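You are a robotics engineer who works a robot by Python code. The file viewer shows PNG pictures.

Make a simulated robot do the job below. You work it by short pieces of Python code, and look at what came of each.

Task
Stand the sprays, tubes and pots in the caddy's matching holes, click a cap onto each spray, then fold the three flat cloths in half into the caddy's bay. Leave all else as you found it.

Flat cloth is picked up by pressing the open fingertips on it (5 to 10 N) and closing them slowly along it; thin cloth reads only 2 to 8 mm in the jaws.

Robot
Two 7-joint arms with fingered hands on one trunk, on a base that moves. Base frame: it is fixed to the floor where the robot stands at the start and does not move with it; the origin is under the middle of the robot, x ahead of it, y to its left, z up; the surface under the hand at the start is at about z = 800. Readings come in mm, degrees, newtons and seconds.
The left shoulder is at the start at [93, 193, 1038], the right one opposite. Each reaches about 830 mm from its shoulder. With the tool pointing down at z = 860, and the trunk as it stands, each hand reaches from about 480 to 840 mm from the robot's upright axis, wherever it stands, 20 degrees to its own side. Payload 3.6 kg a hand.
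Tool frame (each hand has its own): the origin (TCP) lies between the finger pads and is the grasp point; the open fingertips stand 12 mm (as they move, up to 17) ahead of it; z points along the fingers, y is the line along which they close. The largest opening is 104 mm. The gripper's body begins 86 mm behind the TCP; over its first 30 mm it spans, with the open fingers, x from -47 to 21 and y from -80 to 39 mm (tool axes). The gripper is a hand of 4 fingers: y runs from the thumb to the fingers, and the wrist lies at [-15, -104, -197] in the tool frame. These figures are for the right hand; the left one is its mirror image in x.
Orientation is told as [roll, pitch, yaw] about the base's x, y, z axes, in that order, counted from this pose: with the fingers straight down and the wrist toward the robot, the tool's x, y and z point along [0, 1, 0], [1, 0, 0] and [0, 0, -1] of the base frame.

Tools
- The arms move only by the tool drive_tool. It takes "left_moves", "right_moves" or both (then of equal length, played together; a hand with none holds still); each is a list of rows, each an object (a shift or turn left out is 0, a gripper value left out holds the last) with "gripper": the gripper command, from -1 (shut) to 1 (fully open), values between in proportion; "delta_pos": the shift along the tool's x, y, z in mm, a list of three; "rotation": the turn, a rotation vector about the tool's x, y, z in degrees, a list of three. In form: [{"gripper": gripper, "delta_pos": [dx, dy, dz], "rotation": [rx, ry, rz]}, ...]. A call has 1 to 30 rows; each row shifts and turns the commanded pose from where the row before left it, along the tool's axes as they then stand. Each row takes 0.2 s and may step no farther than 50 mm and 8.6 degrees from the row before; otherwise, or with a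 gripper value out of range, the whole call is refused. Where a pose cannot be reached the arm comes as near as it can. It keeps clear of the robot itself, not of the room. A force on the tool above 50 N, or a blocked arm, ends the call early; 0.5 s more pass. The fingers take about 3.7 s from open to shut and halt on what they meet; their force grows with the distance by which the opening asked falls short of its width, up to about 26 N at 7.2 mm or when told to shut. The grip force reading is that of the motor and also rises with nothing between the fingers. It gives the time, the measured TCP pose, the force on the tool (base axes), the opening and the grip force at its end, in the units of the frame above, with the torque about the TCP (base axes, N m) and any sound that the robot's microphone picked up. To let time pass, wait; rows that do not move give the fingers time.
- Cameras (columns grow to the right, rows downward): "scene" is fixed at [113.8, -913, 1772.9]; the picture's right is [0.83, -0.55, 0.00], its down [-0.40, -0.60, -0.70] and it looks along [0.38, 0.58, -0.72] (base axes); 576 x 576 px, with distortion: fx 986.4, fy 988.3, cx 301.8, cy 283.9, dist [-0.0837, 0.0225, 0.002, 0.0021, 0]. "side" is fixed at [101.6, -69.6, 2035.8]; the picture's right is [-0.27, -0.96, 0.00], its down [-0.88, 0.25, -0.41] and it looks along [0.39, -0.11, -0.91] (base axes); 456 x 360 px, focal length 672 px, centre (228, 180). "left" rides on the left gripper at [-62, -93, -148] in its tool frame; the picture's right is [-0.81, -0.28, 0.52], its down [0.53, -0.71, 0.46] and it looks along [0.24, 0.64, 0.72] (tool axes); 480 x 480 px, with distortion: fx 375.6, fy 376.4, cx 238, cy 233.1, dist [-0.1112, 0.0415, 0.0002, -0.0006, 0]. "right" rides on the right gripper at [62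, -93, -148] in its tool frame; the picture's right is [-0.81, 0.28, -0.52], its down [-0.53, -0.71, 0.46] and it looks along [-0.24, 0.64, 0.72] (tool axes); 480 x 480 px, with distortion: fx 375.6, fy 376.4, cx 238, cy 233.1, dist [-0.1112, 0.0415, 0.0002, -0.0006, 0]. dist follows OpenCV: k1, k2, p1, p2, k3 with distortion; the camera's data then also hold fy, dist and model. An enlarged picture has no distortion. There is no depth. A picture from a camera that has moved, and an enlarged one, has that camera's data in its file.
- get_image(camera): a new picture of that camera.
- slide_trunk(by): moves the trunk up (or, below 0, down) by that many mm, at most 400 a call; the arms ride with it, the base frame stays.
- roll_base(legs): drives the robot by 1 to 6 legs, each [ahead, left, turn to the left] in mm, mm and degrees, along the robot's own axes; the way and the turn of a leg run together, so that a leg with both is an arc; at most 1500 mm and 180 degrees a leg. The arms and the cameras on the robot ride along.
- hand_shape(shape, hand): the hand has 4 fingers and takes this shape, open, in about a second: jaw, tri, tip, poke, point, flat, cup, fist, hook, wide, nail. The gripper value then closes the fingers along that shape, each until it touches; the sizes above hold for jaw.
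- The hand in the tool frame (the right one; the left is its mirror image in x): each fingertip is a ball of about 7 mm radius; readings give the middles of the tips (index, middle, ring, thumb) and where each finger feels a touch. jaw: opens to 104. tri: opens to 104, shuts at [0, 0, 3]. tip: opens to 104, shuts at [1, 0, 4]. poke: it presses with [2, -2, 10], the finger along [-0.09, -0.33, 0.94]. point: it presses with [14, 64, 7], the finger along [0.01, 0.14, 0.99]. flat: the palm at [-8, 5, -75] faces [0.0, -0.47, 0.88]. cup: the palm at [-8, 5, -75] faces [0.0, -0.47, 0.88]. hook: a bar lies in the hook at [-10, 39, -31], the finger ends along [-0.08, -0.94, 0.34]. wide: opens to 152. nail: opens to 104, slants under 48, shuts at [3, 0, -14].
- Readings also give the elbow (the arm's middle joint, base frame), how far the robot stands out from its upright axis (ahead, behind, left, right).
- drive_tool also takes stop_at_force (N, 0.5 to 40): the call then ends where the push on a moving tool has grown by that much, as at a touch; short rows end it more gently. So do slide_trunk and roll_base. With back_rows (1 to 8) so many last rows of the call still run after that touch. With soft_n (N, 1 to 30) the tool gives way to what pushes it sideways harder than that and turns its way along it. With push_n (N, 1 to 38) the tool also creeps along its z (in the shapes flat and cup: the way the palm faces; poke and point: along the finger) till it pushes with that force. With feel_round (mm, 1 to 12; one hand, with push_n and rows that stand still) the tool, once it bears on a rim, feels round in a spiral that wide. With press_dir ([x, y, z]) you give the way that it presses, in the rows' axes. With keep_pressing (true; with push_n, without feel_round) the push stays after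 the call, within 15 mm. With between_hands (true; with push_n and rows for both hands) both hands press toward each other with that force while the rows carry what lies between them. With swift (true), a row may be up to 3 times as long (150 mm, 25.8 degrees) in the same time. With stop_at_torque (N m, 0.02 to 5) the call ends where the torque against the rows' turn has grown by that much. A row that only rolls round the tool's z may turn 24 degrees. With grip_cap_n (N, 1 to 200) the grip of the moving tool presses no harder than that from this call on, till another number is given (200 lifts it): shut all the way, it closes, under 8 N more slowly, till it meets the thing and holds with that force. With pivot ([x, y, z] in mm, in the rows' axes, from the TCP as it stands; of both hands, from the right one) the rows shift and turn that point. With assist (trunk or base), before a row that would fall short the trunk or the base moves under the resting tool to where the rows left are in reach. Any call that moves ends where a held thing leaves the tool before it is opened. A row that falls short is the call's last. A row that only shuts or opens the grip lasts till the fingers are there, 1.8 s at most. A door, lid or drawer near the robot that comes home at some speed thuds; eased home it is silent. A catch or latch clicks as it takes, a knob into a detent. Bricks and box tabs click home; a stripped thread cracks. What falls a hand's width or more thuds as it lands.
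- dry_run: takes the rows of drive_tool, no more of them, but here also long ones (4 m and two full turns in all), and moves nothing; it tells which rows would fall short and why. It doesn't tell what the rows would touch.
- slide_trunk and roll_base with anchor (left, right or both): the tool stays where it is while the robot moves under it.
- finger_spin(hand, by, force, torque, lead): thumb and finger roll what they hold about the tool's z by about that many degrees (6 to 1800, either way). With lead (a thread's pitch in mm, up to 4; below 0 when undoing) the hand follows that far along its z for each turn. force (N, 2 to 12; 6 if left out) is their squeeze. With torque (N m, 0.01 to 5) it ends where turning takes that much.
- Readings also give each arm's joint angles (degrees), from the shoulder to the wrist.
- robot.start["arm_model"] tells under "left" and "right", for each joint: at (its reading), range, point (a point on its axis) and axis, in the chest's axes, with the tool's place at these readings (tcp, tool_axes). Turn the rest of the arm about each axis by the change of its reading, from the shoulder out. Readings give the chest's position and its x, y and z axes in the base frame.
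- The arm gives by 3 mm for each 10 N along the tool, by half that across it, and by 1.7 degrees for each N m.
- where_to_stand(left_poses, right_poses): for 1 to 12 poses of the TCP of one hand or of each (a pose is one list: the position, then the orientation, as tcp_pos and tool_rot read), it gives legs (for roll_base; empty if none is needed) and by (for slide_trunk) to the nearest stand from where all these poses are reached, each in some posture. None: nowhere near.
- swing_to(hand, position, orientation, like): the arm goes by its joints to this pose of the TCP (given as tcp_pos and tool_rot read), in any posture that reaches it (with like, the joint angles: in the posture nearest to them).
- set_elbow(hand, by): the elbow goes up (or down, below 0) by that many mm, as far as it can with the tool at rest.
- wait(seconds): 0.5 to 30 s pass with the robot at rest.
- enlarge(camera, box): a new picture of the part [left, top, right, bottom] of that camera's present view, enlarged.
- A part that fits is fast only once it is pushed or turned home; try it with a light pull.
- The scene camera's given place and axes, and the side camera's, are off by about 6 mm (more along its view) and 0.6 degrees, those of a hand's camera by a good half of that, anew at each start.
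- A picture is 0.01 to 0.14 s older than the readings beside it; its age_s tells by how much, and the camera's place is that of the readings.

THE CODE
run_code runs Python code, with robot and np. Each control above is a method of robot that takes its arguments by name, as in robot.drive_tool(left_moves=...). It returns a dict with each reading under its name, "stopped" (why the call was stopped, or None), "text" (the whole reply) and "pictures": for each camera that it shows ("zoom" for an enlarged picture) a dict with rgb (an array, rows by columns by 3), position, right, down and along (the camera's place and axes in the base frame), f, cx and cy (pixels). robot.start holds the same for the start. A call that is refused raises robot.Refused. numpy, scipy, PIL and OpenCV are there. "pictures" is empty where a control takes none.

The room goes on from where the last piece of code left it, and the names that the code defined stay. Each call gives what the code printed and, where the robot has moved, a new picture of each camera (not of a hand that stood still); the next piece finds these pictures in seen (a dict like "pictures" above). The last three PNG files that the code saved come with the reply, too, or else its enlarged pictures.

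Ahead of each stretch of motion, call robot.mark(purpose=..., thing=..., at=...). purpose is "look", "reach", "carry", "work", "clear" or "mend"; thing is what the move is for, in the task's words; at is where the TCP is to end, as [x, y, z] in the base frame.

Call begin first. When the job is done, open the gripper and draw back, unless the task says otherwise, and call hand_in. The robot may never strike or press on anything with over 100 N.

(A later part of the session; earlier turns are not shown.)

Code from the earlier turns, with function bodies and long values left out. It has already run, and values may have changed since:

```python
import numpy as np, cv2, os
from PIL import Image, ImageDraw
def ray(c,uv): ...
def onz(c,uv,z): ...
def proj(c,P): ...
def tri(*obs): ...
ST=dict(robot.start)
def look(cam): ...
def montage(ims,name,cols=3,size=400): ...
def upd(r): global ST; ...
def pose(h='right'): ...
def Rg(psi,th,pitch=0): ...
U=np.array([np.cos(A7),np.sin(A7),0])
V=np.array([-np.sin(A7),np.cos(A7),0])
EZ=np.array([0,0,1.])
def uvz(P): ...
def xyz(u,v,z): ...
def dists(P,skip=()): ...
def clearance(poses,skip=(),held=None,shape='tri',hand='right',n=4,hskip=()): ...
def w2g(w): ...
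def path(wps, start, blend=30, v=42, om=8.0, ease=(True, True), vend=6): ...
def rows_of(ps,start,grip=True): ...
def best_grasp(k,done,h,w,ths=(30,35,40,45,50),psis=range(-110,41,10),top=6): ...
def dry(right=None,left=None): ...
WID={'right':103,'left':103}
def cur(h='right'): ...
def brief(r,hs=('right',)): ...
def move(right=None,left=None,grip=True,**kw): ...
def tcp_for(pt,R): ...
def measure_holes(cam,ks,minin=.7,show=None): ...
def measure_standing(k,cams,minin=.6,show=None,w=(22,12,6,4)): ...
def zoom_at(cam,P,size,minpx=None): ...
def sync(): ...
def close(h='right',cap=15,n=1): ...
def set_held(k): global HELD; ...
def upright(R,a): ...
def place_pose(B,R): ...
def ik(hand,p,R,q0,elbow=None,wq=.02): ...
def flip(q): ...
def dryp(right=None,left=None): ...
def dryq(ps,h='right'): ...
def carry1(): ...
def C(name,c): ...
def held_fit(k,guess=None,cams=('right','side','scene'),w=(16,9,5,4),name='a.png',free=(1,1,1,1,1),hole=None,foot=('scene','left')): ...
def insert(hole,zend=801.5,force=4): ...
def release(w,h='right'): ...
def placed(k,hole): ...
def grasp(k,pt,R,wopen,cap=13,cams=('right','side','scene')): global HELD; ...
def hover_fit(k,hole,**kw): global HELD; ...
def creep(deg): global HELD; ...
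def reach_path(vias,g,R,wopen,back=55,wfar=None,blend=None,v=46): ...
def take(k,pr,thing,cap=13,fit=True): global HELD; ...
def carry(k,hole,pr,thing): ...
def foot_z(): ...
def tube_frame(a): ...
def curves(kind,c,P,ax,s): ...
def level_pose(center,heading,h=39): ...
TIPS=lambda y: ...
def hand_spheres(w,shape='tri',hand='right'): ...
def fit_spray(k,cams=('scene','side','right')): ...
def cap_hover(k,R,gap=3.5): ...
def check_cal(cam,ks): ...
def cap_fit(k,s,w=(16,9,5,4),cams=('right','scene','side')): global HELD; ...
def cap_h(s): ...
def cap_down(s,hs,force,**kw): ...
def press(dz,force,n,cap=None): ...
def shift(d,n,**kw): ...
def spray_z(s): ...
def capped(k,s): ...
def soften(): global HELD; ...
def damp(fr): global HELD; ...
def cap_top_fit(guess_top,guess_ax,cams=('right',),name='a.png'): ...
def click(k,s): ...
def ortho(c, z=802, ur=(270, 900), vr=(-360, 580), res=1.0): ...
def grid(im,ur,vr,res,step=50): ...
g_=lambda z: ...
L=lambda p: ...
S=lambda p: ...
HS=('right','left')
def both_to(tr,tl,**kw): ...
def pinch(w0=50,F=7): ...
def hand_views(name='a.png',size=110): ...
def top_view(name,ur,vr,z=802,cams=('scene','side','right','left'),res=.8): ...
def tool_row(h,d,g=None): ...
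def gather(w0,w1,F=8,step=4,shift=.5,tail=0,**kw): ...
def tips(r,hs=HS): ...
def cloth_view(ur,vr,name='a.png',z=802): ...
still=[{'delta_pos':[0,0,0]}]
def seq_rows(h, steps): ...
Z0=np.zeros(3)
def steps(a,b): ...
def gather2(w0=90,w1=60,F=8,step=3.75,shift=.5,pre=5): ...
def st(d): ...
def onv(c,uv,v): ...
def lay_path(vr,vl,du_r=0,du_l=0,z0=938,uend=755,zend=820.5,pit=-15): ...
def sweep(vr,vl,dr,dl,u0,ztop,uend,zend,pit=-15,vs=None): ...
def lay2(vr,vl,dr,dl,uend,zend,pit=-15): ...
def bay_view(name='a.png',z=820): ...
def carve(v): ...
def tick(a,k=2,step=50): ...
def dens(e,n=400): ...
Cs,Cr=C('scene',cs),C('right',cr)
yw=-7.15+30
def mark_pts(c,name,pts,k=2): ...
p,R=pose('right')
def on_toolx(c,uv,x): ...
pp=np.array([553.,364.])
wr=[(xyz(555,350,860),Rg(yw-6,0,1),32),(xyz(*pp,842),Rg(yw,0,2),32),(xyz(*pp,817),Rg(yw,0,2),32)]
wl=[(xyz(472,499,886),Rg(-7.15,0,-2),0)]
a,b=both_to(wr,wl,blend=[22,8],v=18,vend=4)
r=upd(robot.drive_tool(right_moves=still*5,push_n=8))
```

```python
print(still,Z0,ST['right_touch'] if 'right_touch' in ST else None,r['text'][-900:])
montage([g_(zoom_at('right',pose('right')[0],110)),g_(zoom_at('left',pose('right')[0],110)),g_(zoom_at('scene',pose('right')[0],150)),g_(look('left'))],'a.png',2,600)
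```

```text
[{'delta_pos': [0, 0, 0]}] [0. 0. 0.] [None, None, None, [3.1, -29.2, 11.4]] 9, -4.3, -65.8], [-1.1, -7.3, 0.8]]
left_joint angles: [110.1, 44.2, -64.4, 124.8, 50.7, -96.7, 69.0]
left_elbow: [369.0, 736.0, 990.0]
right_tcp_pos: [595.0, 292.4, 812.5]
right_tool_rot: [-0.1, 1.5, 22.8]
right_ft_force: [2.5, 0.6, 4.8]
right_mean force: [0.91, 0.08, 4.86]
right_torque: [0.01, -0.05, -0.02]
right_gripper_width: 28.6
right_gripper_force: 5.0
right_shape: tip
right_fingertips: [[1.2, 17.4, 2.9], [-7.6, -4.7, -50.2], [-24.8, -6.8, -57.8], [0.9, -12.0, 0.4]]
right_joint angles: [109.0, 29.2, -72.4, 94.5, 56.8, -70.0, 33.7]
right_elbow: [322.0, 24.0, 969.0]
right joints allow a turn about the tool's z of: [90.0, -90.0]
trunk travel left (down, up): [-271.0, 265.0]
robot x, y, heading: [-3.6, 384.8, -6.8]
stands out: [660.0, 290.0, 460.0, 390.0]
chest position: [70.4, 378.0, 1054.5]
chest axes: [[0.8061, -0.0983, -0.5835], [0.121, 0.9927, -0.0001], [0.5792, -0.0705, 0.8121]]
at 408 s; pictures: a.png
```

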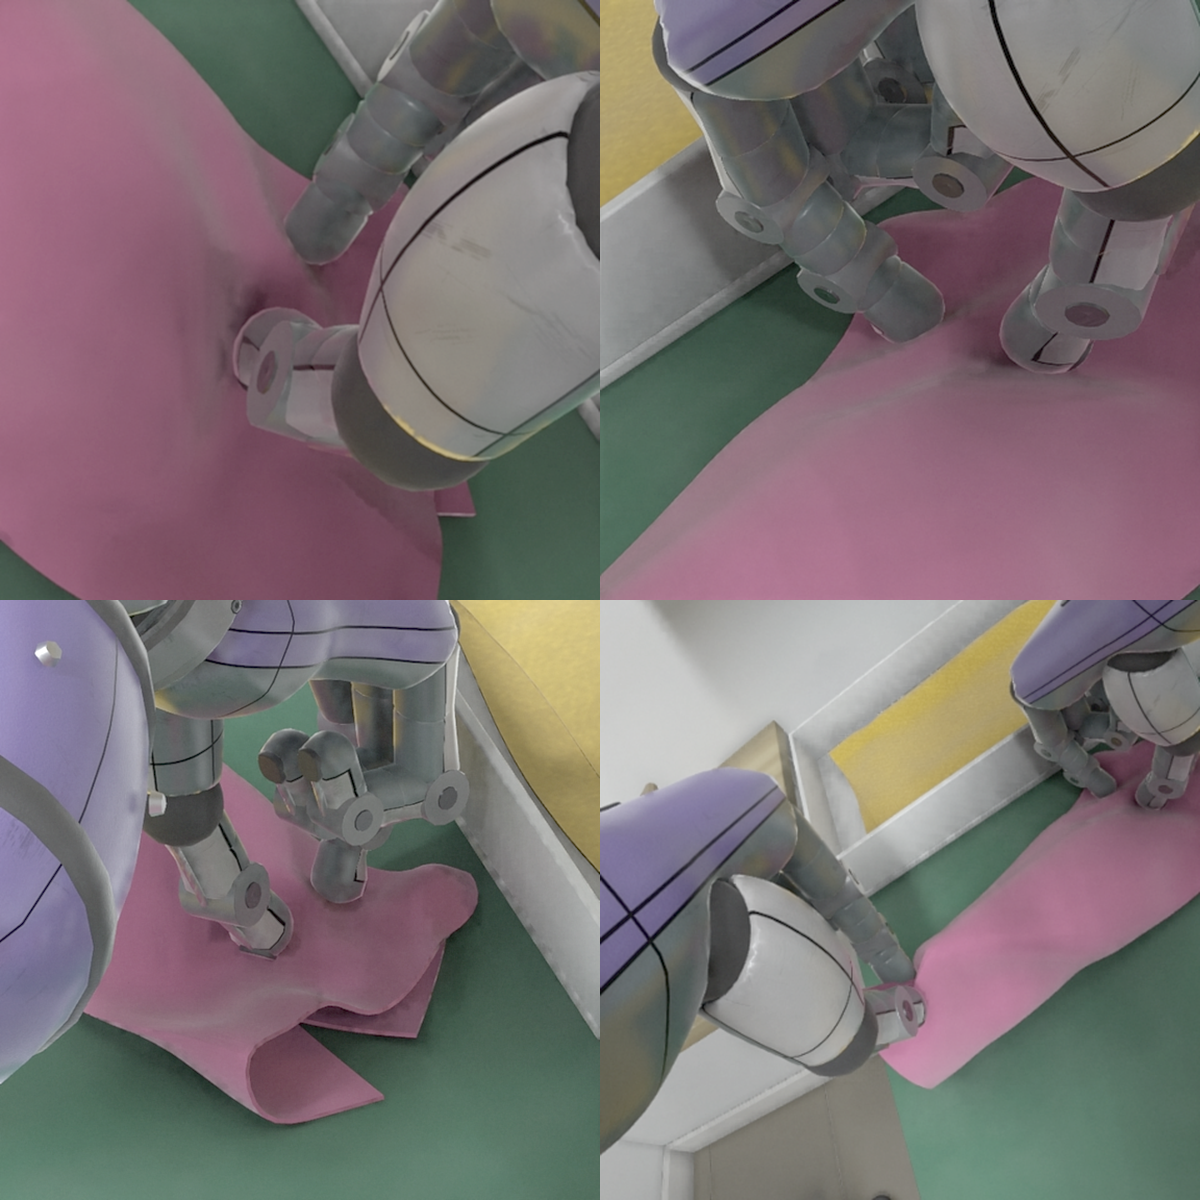

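```python
robot.mark(purpose='mend',thing='pink cloth',at=xyz(*pp,811).tolist())
rows=[{'gripper':-1,'delta_pos':[0,0,.35],'rotation':[0,0,0]} for i in range(9)]
r=upd(robot.drive_tool(right_moves=rows,push_n=8.5,grip_cap_n=7.5));WID['right']=0;brief(r,('right',));tips(r,('right',))
montage([g_(zoom_at('right',pose('right')[0],90)),g_(zoom_at('left',pose('right')[0],100)),g_(zoom_at('scene',pose('right')[0],150)),g_(look('left'))],'a.png',2,600)
```

```text
t=410.5 stopped=None
 right p=[596.3, 293.3, 812.5] rot=[-0.1, 1.1, 22.8] F=[4.4, 1.4, 8.4] T=[0.05, -0.16, -0.02] w=15.4 gf=7.1 elbow=[322.0, 24.0, 968.0] q=[108.8, 29.1, -72.3, 94.4, 56.5, -69.7, 33.7]
  right joints allow a turn about the tool's z of: [90.0, -90.0]
right [555.2 365.2 812.5] [[565.8, 372.3, 809.8], [557.5, 357.7, 871.5], [564.7, 341.9, 877.5], [550.8, 363.6, 811.8]]
at 411 s; pictures: scene, right, side, a.png
```

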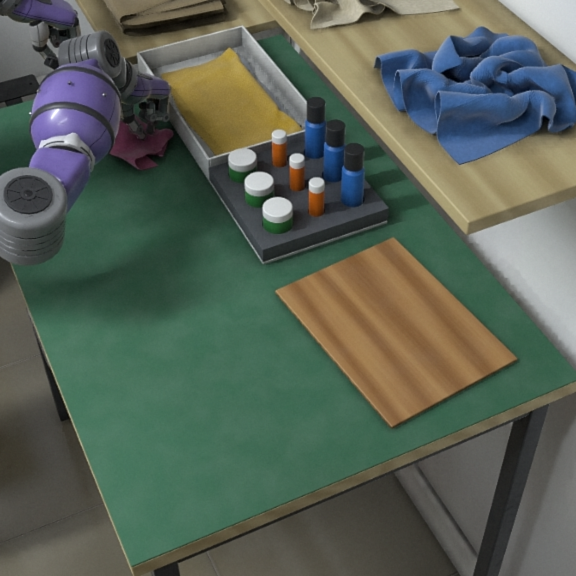

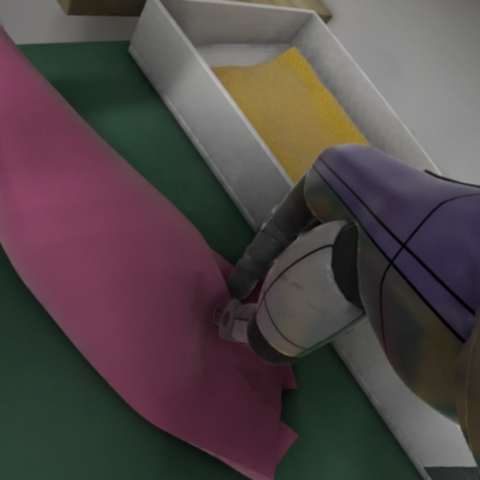

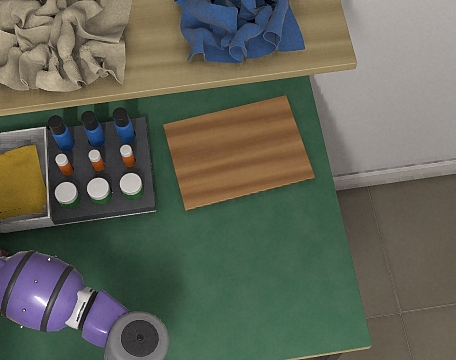

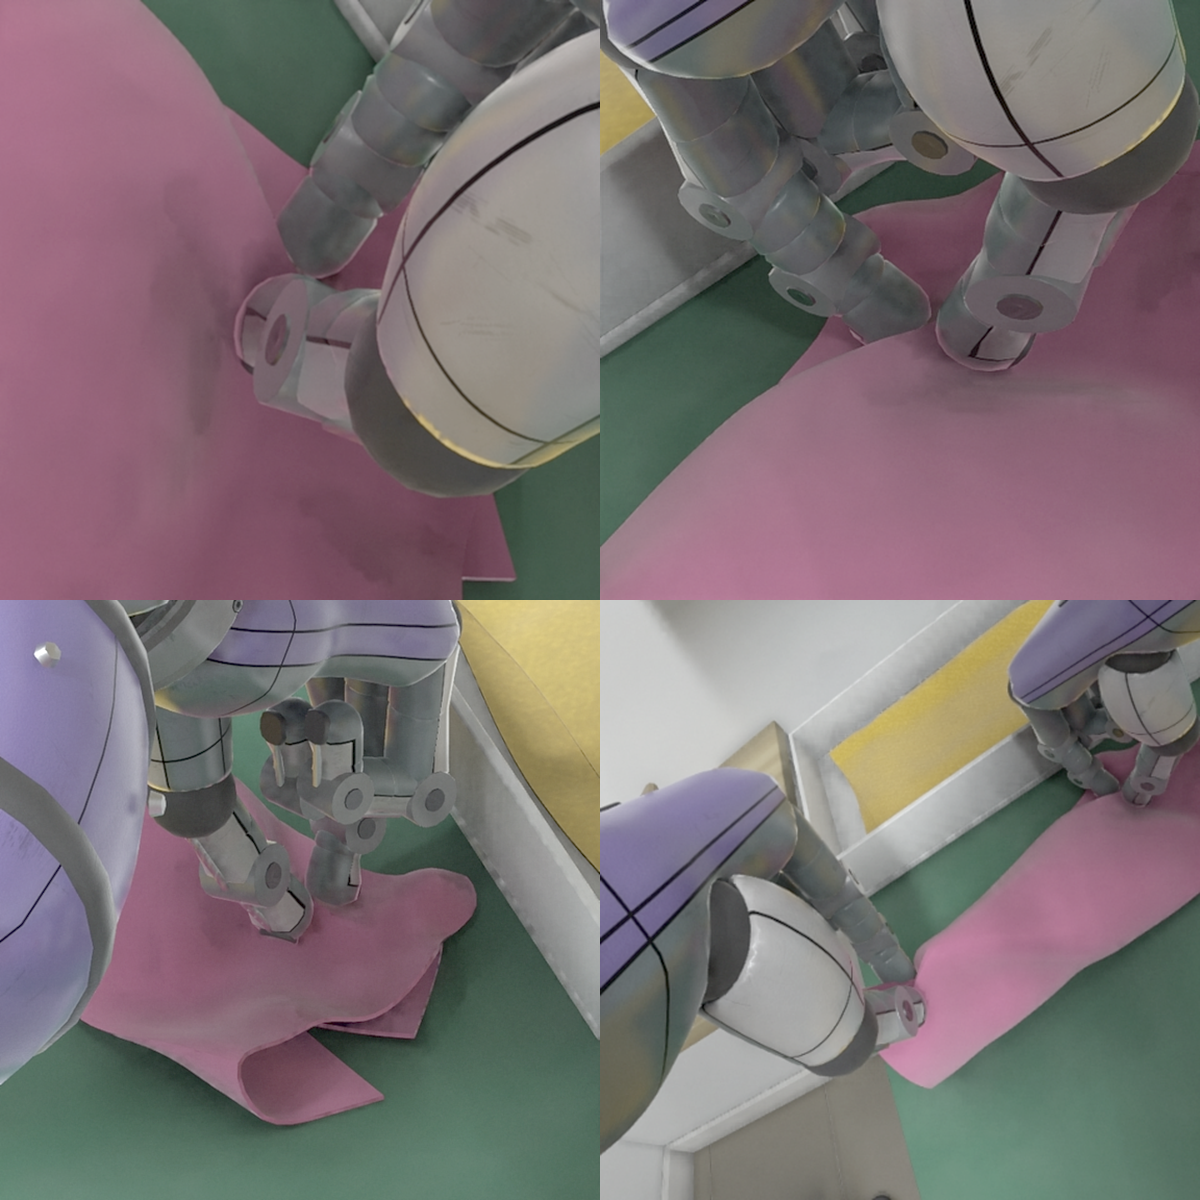

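```python
dv=U*np.cos(np.radians(30))+V*np.sin(np.radians(30))
robot.mark(purpose='mend',thing='pink cloth',at=(pose('right')[0]-dv*20).tolist())
rows=seq_rows('right',[(-dv*x,0,None) for x in(2,4,5,5,3,1)])
r=upd(robot.drive_tool(right_moves=rows,push_n=6));brief(r,('right',));tips(r,('right',))
cs=zoom_at('scene',pose('right')[0],150);cr=zoom_at('right',pose('right')[0],130);cl=zoom_at('left',pose('right')[0],130)
montage([g_(cr),g_(cl),g_(cs),g_(look('left'))],'a.png',2,600)
```

```text
t=412.1 stopped=None
 right p=[577.2, 284.9, 812.7] rot=[-0.1, 1.4, 22.7] F=[3.3, 1.1, 5.2] T=[0.03, -0.04, -0.02] w=12.6 gf=7.5 elbow=[312.0, 10.0, 967.0] q=[108.0, 32.3, -71.9, 99.7, 56.2, -71.1, 35.7]
  right joints allow a turn about the tool's z of: [100.0, -110.0]
right [537.3 354.5 812.7] [[547.3, 361.1, 809.3], [539.8, 347.1, 871.7], [547.1, 331.4, 877.7], [532.5, 352.9, 811.7]]
at 412 s; pictures: scene, right, side, a.png
```

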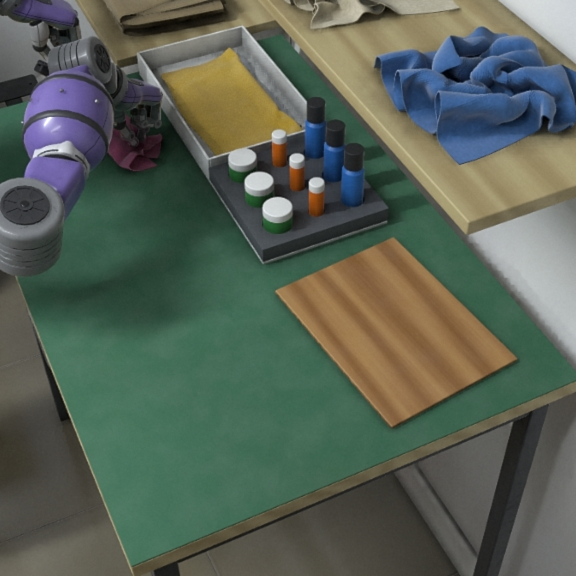

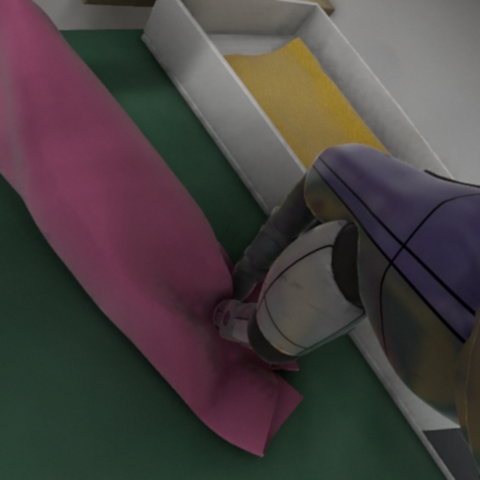

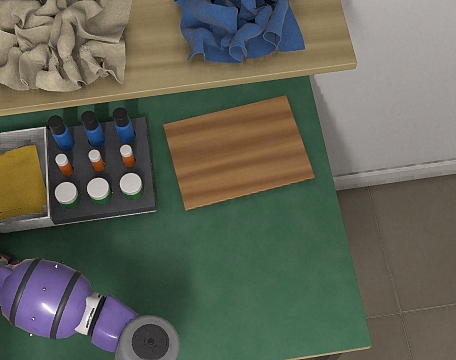

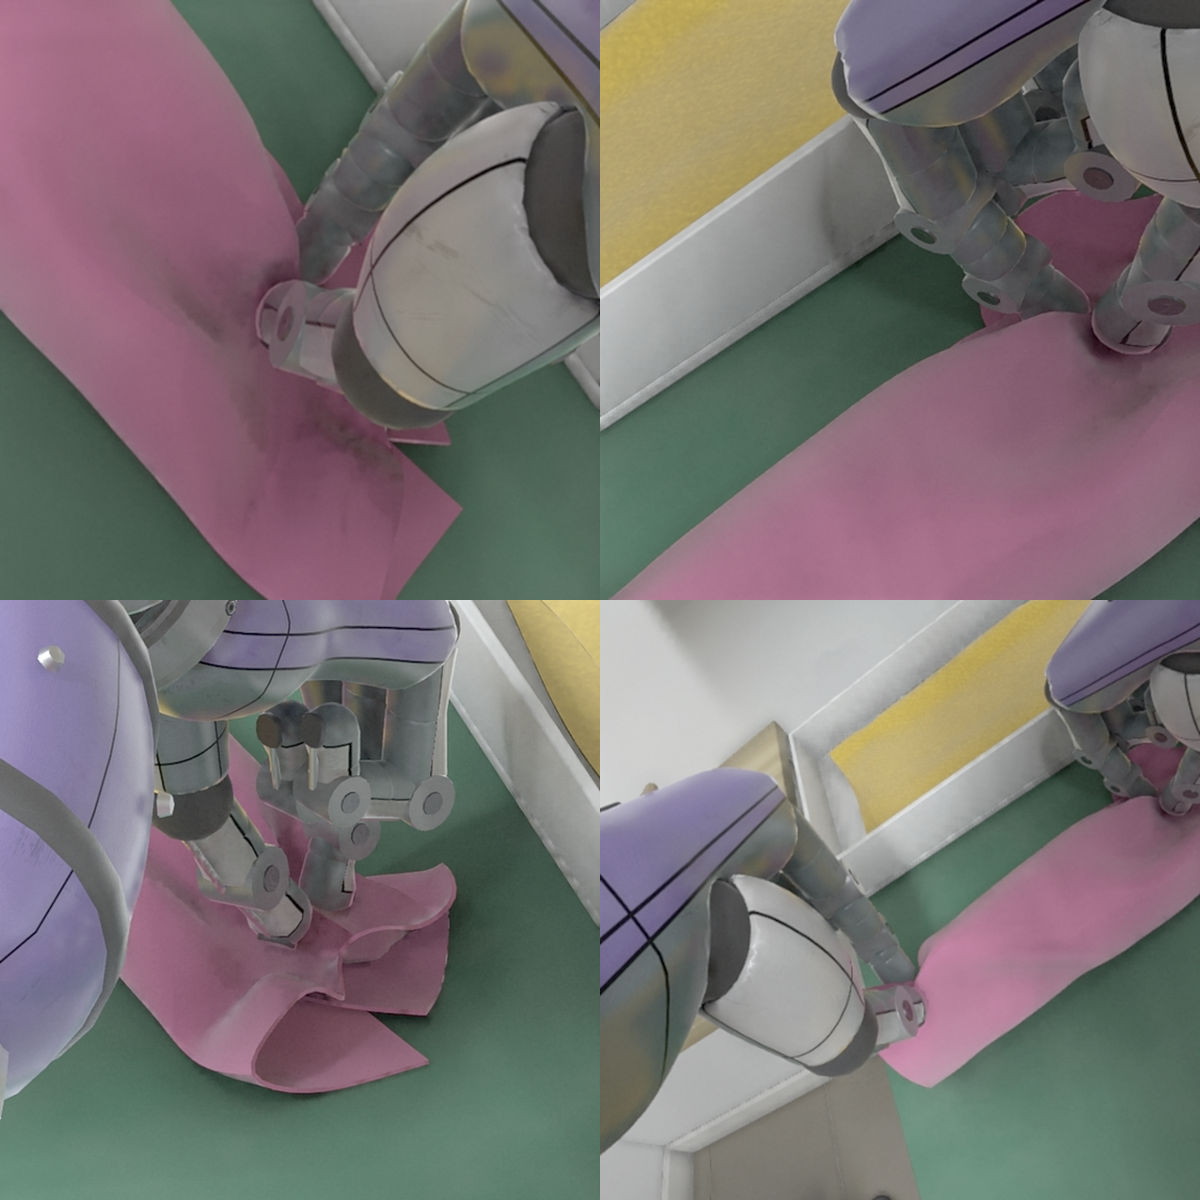

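```python
robot.mark(purpose='mend',thing='pink cloth',at=(pose('right')[0]+EZ*22).tolist())
rows=[{'gripper':-1,'delta_pos':[0,0,0]}]*2+seq_rows('right',[(EZ*x,-.4,0) for x in(3,5,7,7,3)])
r=upd(robot.drive_tool(right_moves=rows,grip_cap_n=11));brief(r,('right',));tips(r,('right',))
P0=xyz(535,345,815)
cs=zoom_at('scene',P0,150);cr=zoom_at('right',P0,130);cl=zoom_at('left',P0,130)
montage([g_(c) for c in(cr,cl,cs,look('left')) if c is not None],'a.png',2,600)
```

```text
t=413.7 stopped=None
 right p=[575.8, 284.6, 834.8] rot=[-0.2, -0.2, 22.7] F=[0.0, 0.2, 0.2] T=[-0.04, 0.02, -0.03] w=9.2 gf=11.1 elbow=[311.0, 6.0, 974.0] q=[109.2, 33.0, -70.4, 101.8, 56.6, -72.4, 36.4]
  right joints allow a turn about the tool's z of: [150.0, -110.0]
right [535.9 354.1 834.8] [[545.3, 360.2, 831.7], [537.0, 345.9, 893.7], [544.1, 330.1, 899.8], [532.7, 351.9, 834.2]]
at 414 s; pictures: scene, right, side, a.png
```

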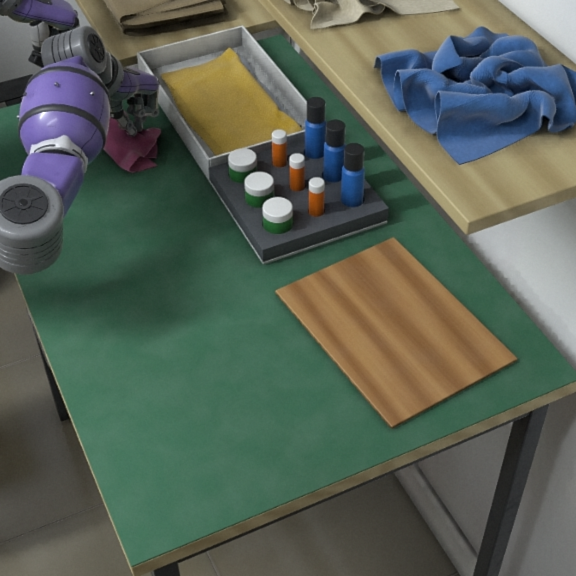

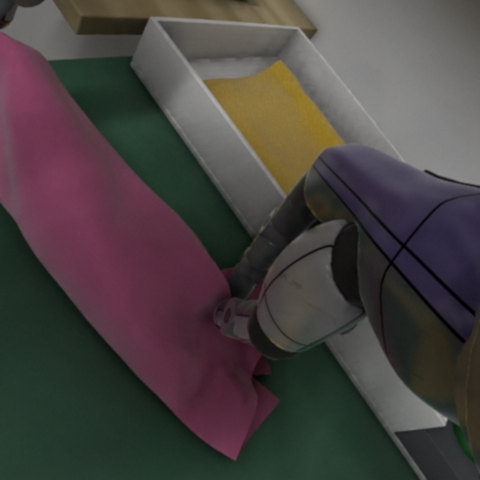

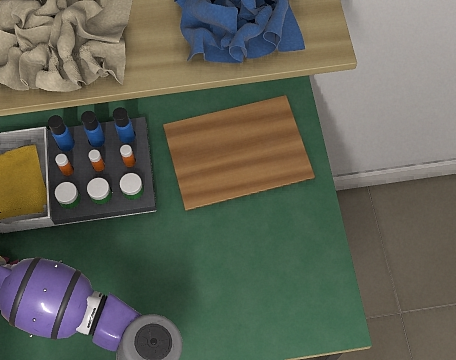

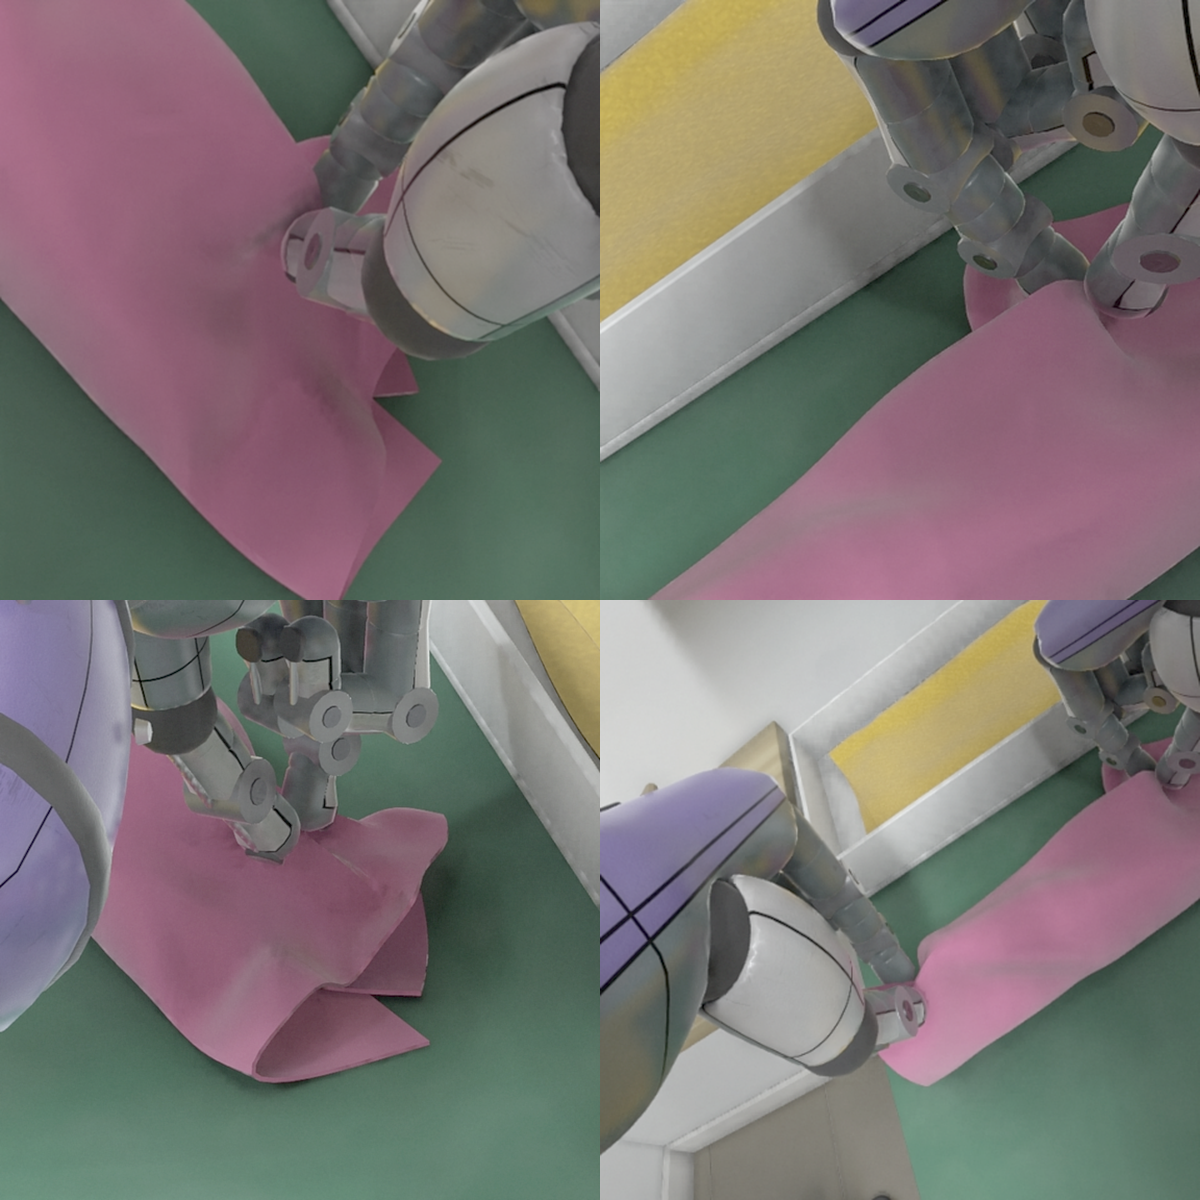

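```python
wr=[(xyz(531,346,860),Rg(yw-5,0,-1),0),(xyz(520,328,895),Rg(yw-15,0,-2),0)]
wl=[(xyz(478,494,895),Rg(-7.15,0,-2),0)]
a,b=both_to(wr,wl,blend=[15],v=10,vend=4)
if dryp(a,b):
    robot.mark(purpose='mend',thing='pink cloth',at=xyz(520,328,895).tolist())
    r=move(a,b,grip=False);tips(r)
    P0=pose('right')[0]-EZ*30
    montage([g_(c) for c in(zoom_at('right',pose('right')[0],110),look('left'),zoom_at('scene',P0,260),look('right')) if c is not None],'a.png',2,600)
```

```text
every row is in reach
t=416.0 stopped=None
 right p=[556.9, 259.7, 894.4] rot=[-0.1, -2.1, 8.0] F=[-0.7, 0.1, 0.1] T=[-0.01, -0.06, -0.03] w=10.1 gf=11.2 elbow=[307.0, -8.0, 1001.0] q=[114.7, 36.0, -67.7, 110.5, 54.7, -85.0, 53.5]
 left p=[536.2, 430.1, 894.4] rot=[0.2, -2.0, -6.7] F=[-0.1, -0.2, 0.3] T=[0.02, 0.0, 0.0] w=10.1 gf=10.8 elbow=[375.0, 728.0, 998.0] q=[112.6, 42.5, -65.4, 122.8, 51.8, -97.2, 69.5]
  left joints allow a turn about the tool's z of: [220.0, -130.0]
  right joints allow a turn about the tool's z of: [150.0, -140.0]
right [520.2 327.  894.4] [[530.3, 330.2, 891.3], [517.4, 318.2, 953.2], [520.0, 301.1, 959.1], [515.7, 325.6, 892.9]]
left [478.5 493.5 894.4] [[487.8, 491.8, 891.4], [473.0, 501.0, 953.0], [471.7, 519.1, 960.1], [471.2, 492.3, 893.3]]
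at 416 s; pictures: scene, right, left, side, a.png
```

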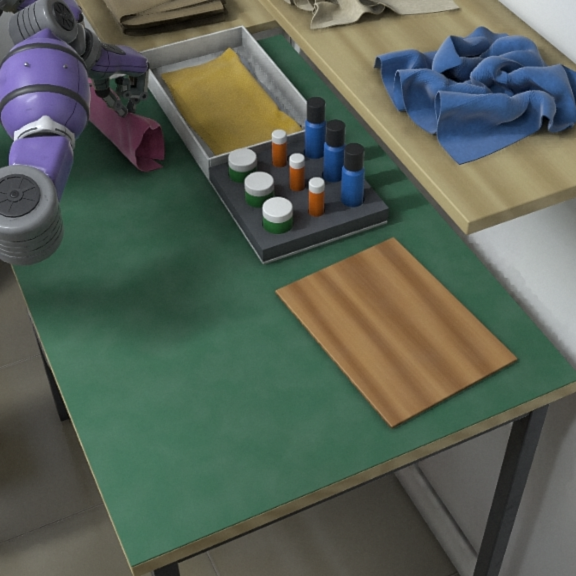

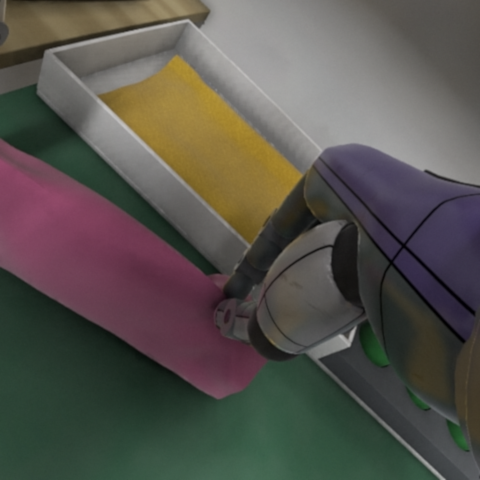

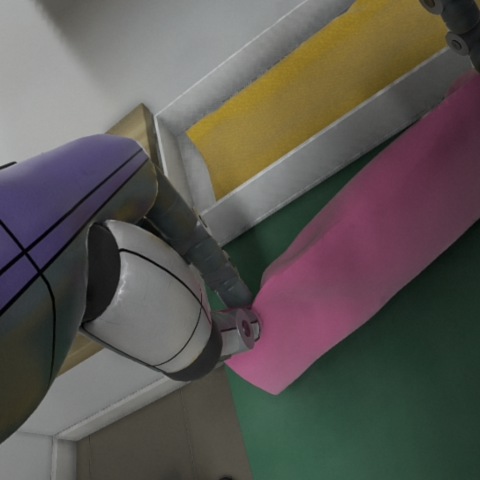

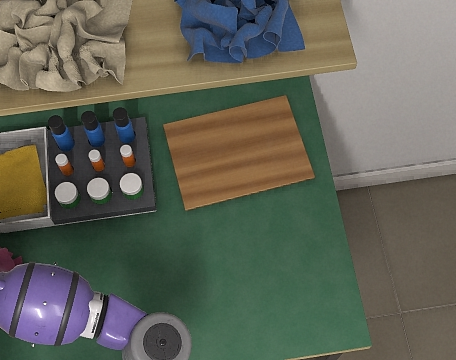

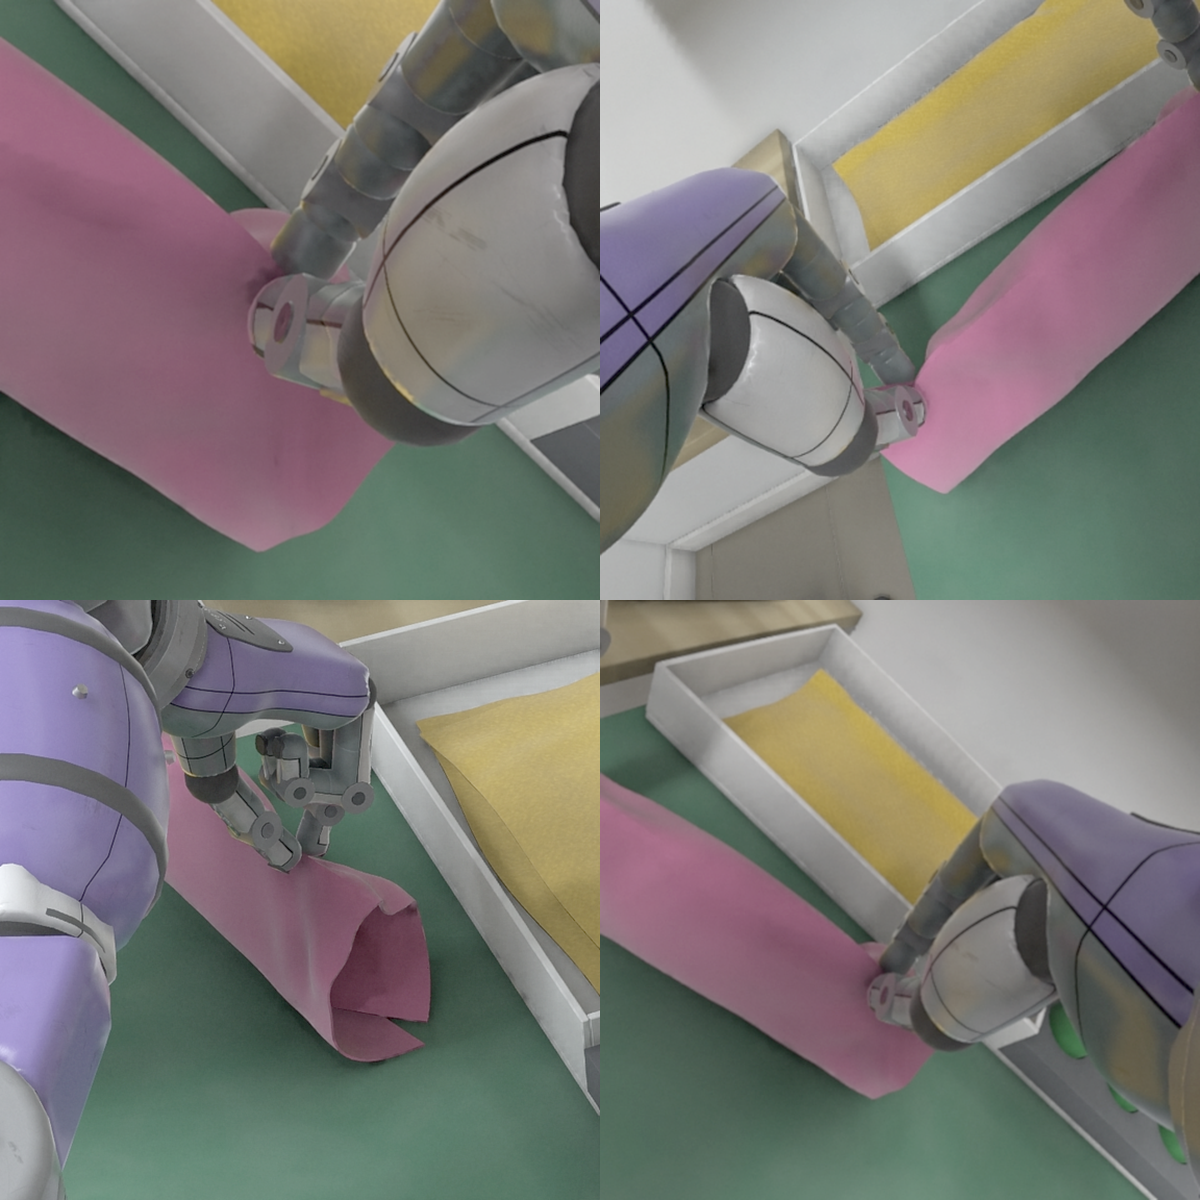

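```python
wr=[(xyz(515,318,925),Rg(4,0,-4),0),(xyz(512,310,953),Rg(1,0,-6),0)]
wl=[(xyz(497,487,925),Rg(-9,0,-4),0),(xyz(512,481,953),Rg(-11,0,-6),0)]
a,b=both_to(wr,wl,blend=[15],v=11,vend=4)
if dryp(a,b):
    robot.mark(purpose='mend',thing='pink cloth',at=xyz(512,310,953).tolist())
    r=move(a,b,grip=False);tips(r)
    P0=xyz(512,320,885)
    cs=zoom_at('scene',P0,280)
    montage([g_(c) for c in(cs,zoom_at('side',P0,300),look('left'),look('right')) if c is not None],'a.png',2,600)
```

```text
every row is in reach
t=418.2 stopped=None
 right p=[546.7, 244.1, 953.1] rot=[0.3, -5.8, 0.8] F=[-0.3, 0.5, 0.2] T=[-0.07, 0.01, -0.05] w=10.1 gf=11.1 elbow=[306.0, -13.0, 1026.0] q=[119.4, 37.0, -63.7, 114.3, 55.4, -93.3, 60.1]
 left p=[568.2, 413.8, 952.9] rot=[-0.4, -5.8, -11.2] F=[-0.5, 0.0, 0.3] T=[0.0, -0.04, 0.0] w=10.1 gf=11.2 elbow=[388.0, 711.0, 1021.0] q=[118.0, 39.0, -61.8, 115.3, 54.4, -95.3, 61.0]
  left joints allow a turn about the tool's z of: [200.0, -140.0]
  right joints allow a turn about the tool's z of: [150.0, -190.0]
right [512.1 310.2 953.1] [[522.6, 312.2, 950.7], [504.4, 301.0, 1011.4], [504.6, 283.5, 1017.1], [507.5, 309.4, 951.3]]
left [512.3 481.3 952.9] [[521.6, 478.8, 950.6], [503.6, 490.2, 1010.9], [503.3, 508.4, 1017.7], [505.0, 480.7, 951.4]]
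at 419 s; pictures: scene, right, left, side, a.png
```

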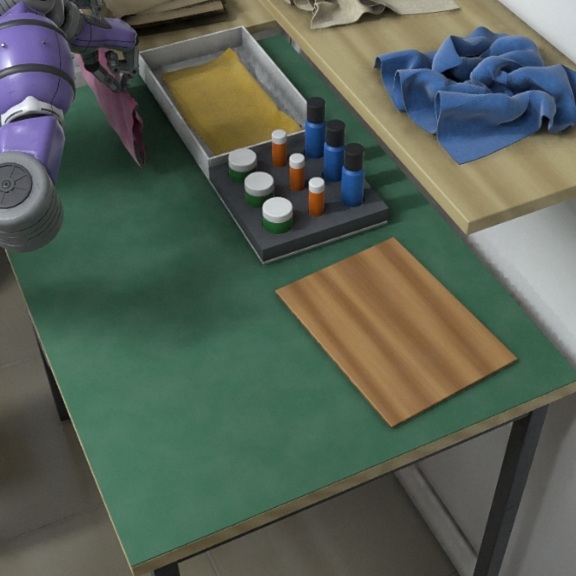

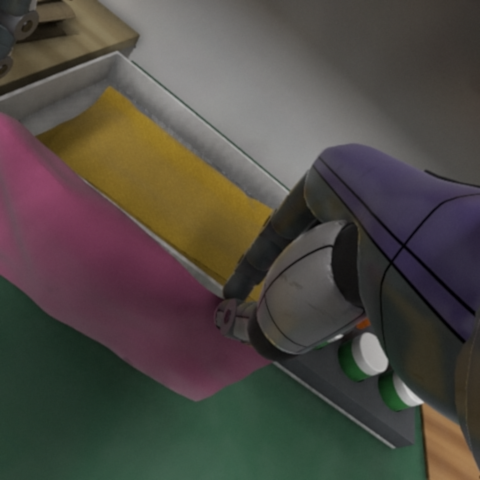

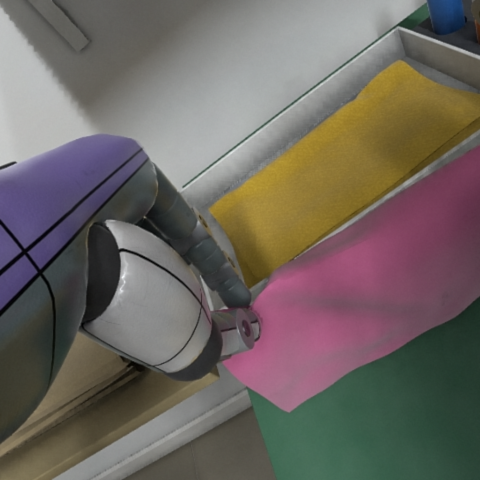

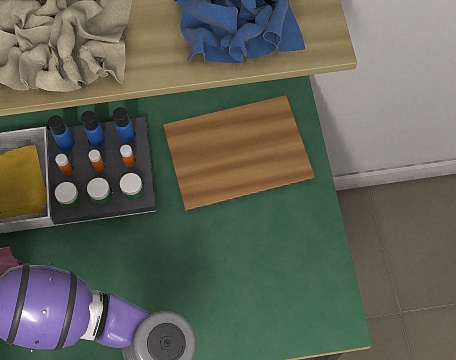

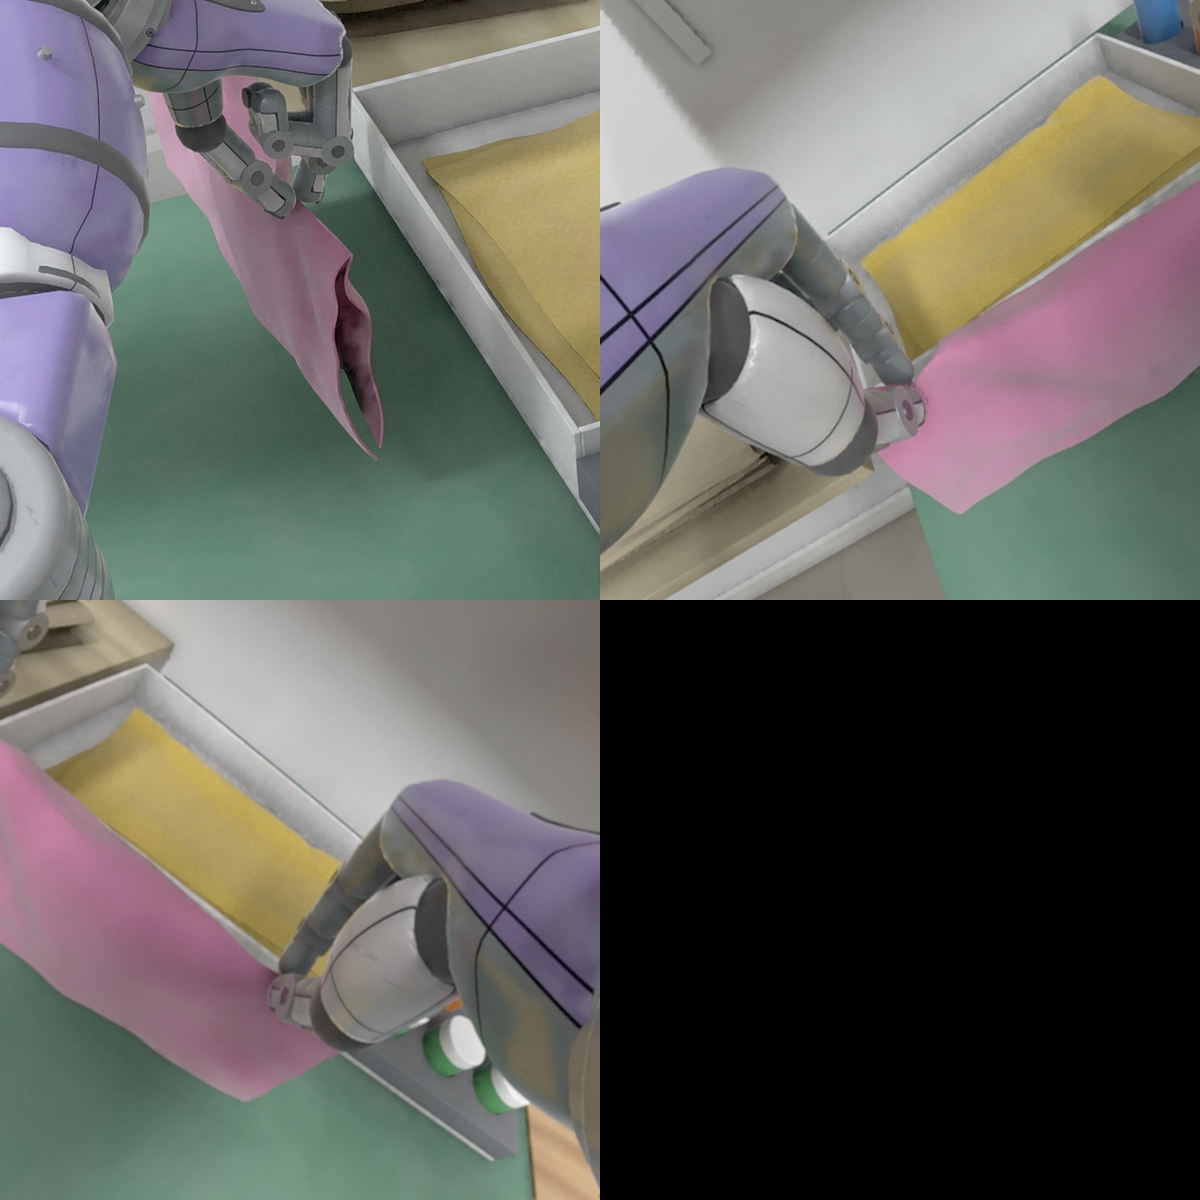

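```python
cR=look('right');cL=look('left')
Cs=C('scene',cs);CR=C('right',cR);CL=C('left',cL)
k=576/600
P,e=tri((Cs,(375*k,459*k)),(CR,(197,401)));print('near right',uvz(P),e)
print('far right on v',onv(Cs,(381*k,448*k),uvz(P)[1]), 'fold at right edge',onv(Cs,(351*k,256*k),uvz(P)[1]))
for v_ in(500,508,515): print('near left on v',v_,onv(CL,(289,411),v_))
for z_ in(820,830,840): print('near left on z',z_,uvz(onz(CL,(289,411),z_)))
montage([g_(zoom_at('left',xyz(512,500,835),120)),g_(zoom_at('right',xyz(512,270,830),120)),g_(zoom_at('scene',xyz(515,265,850),150))],'a.png',2,600)
```

```text
near right [519.2 263.4 828. ] [1.8 1.8]
far right on v [524.5 263.4 834.2] fold at right edge [523.6 263.4 945.3]
near left on v 500 [485.6 500.  887.1]
near left on v 508 [494.4 508.  864.7]
near left on v 515 [502.2 515.  845. ]
near left on z 820 [512.1 523.9 820. ]
near left on z 830 [508.1 520.4 830. ]
near left on z 840 [504.2 516.8 840. ]
at 419 s; pictures: a.png
```

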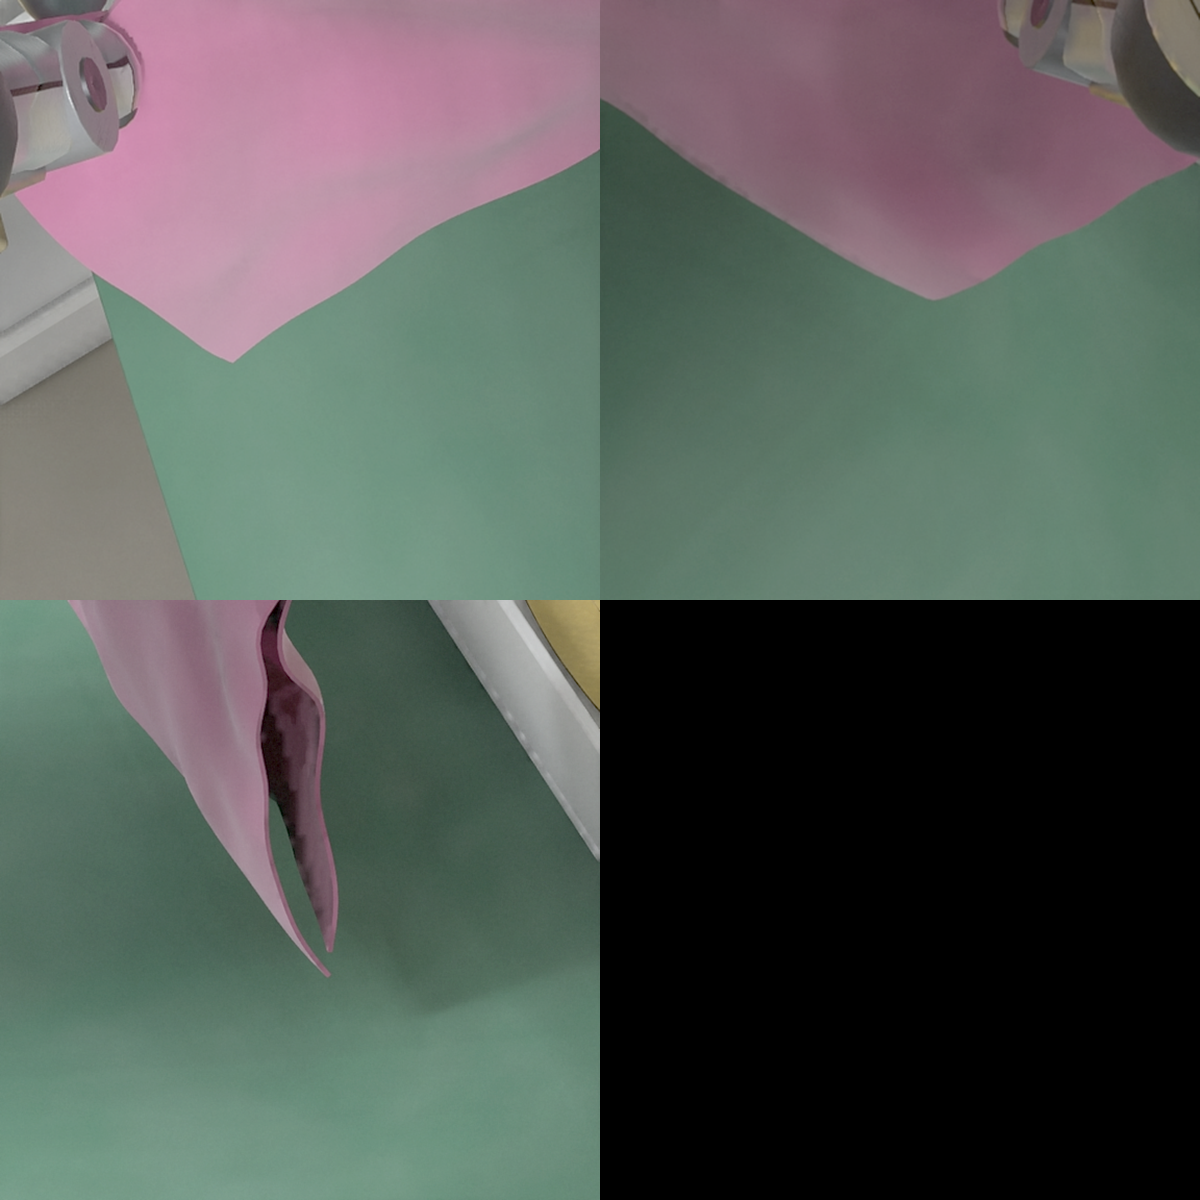

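```python
c1=zoom_at('scene',xyz(505,470,850),150);c2=zoom_at('scene',xyz(510,370,840),150)
def ov(c,pts):
    I=Image.fromarray(g_(c)).resize((1000,1000),Image.LANCZOS);d=ImageDraw.Draw(I);k=1000/576
    for p,t in pts:
        x,y=proj(C('scene',c),p)[0]*k;d.ellipse([x-3,y-3,x+3,y+3],outline=(0,255,255));d.text((x+5,y),t,fill=(0,255,255))
    return I
pts=[(onz(CL,(289,411),z),str(z)) for z in(820,830,840,850,860)]
ov(c1,pts).save('a.png');ov(c2,pts).save('b.png')
```

```text
at 419 s; pictures: a.png, b.png
```

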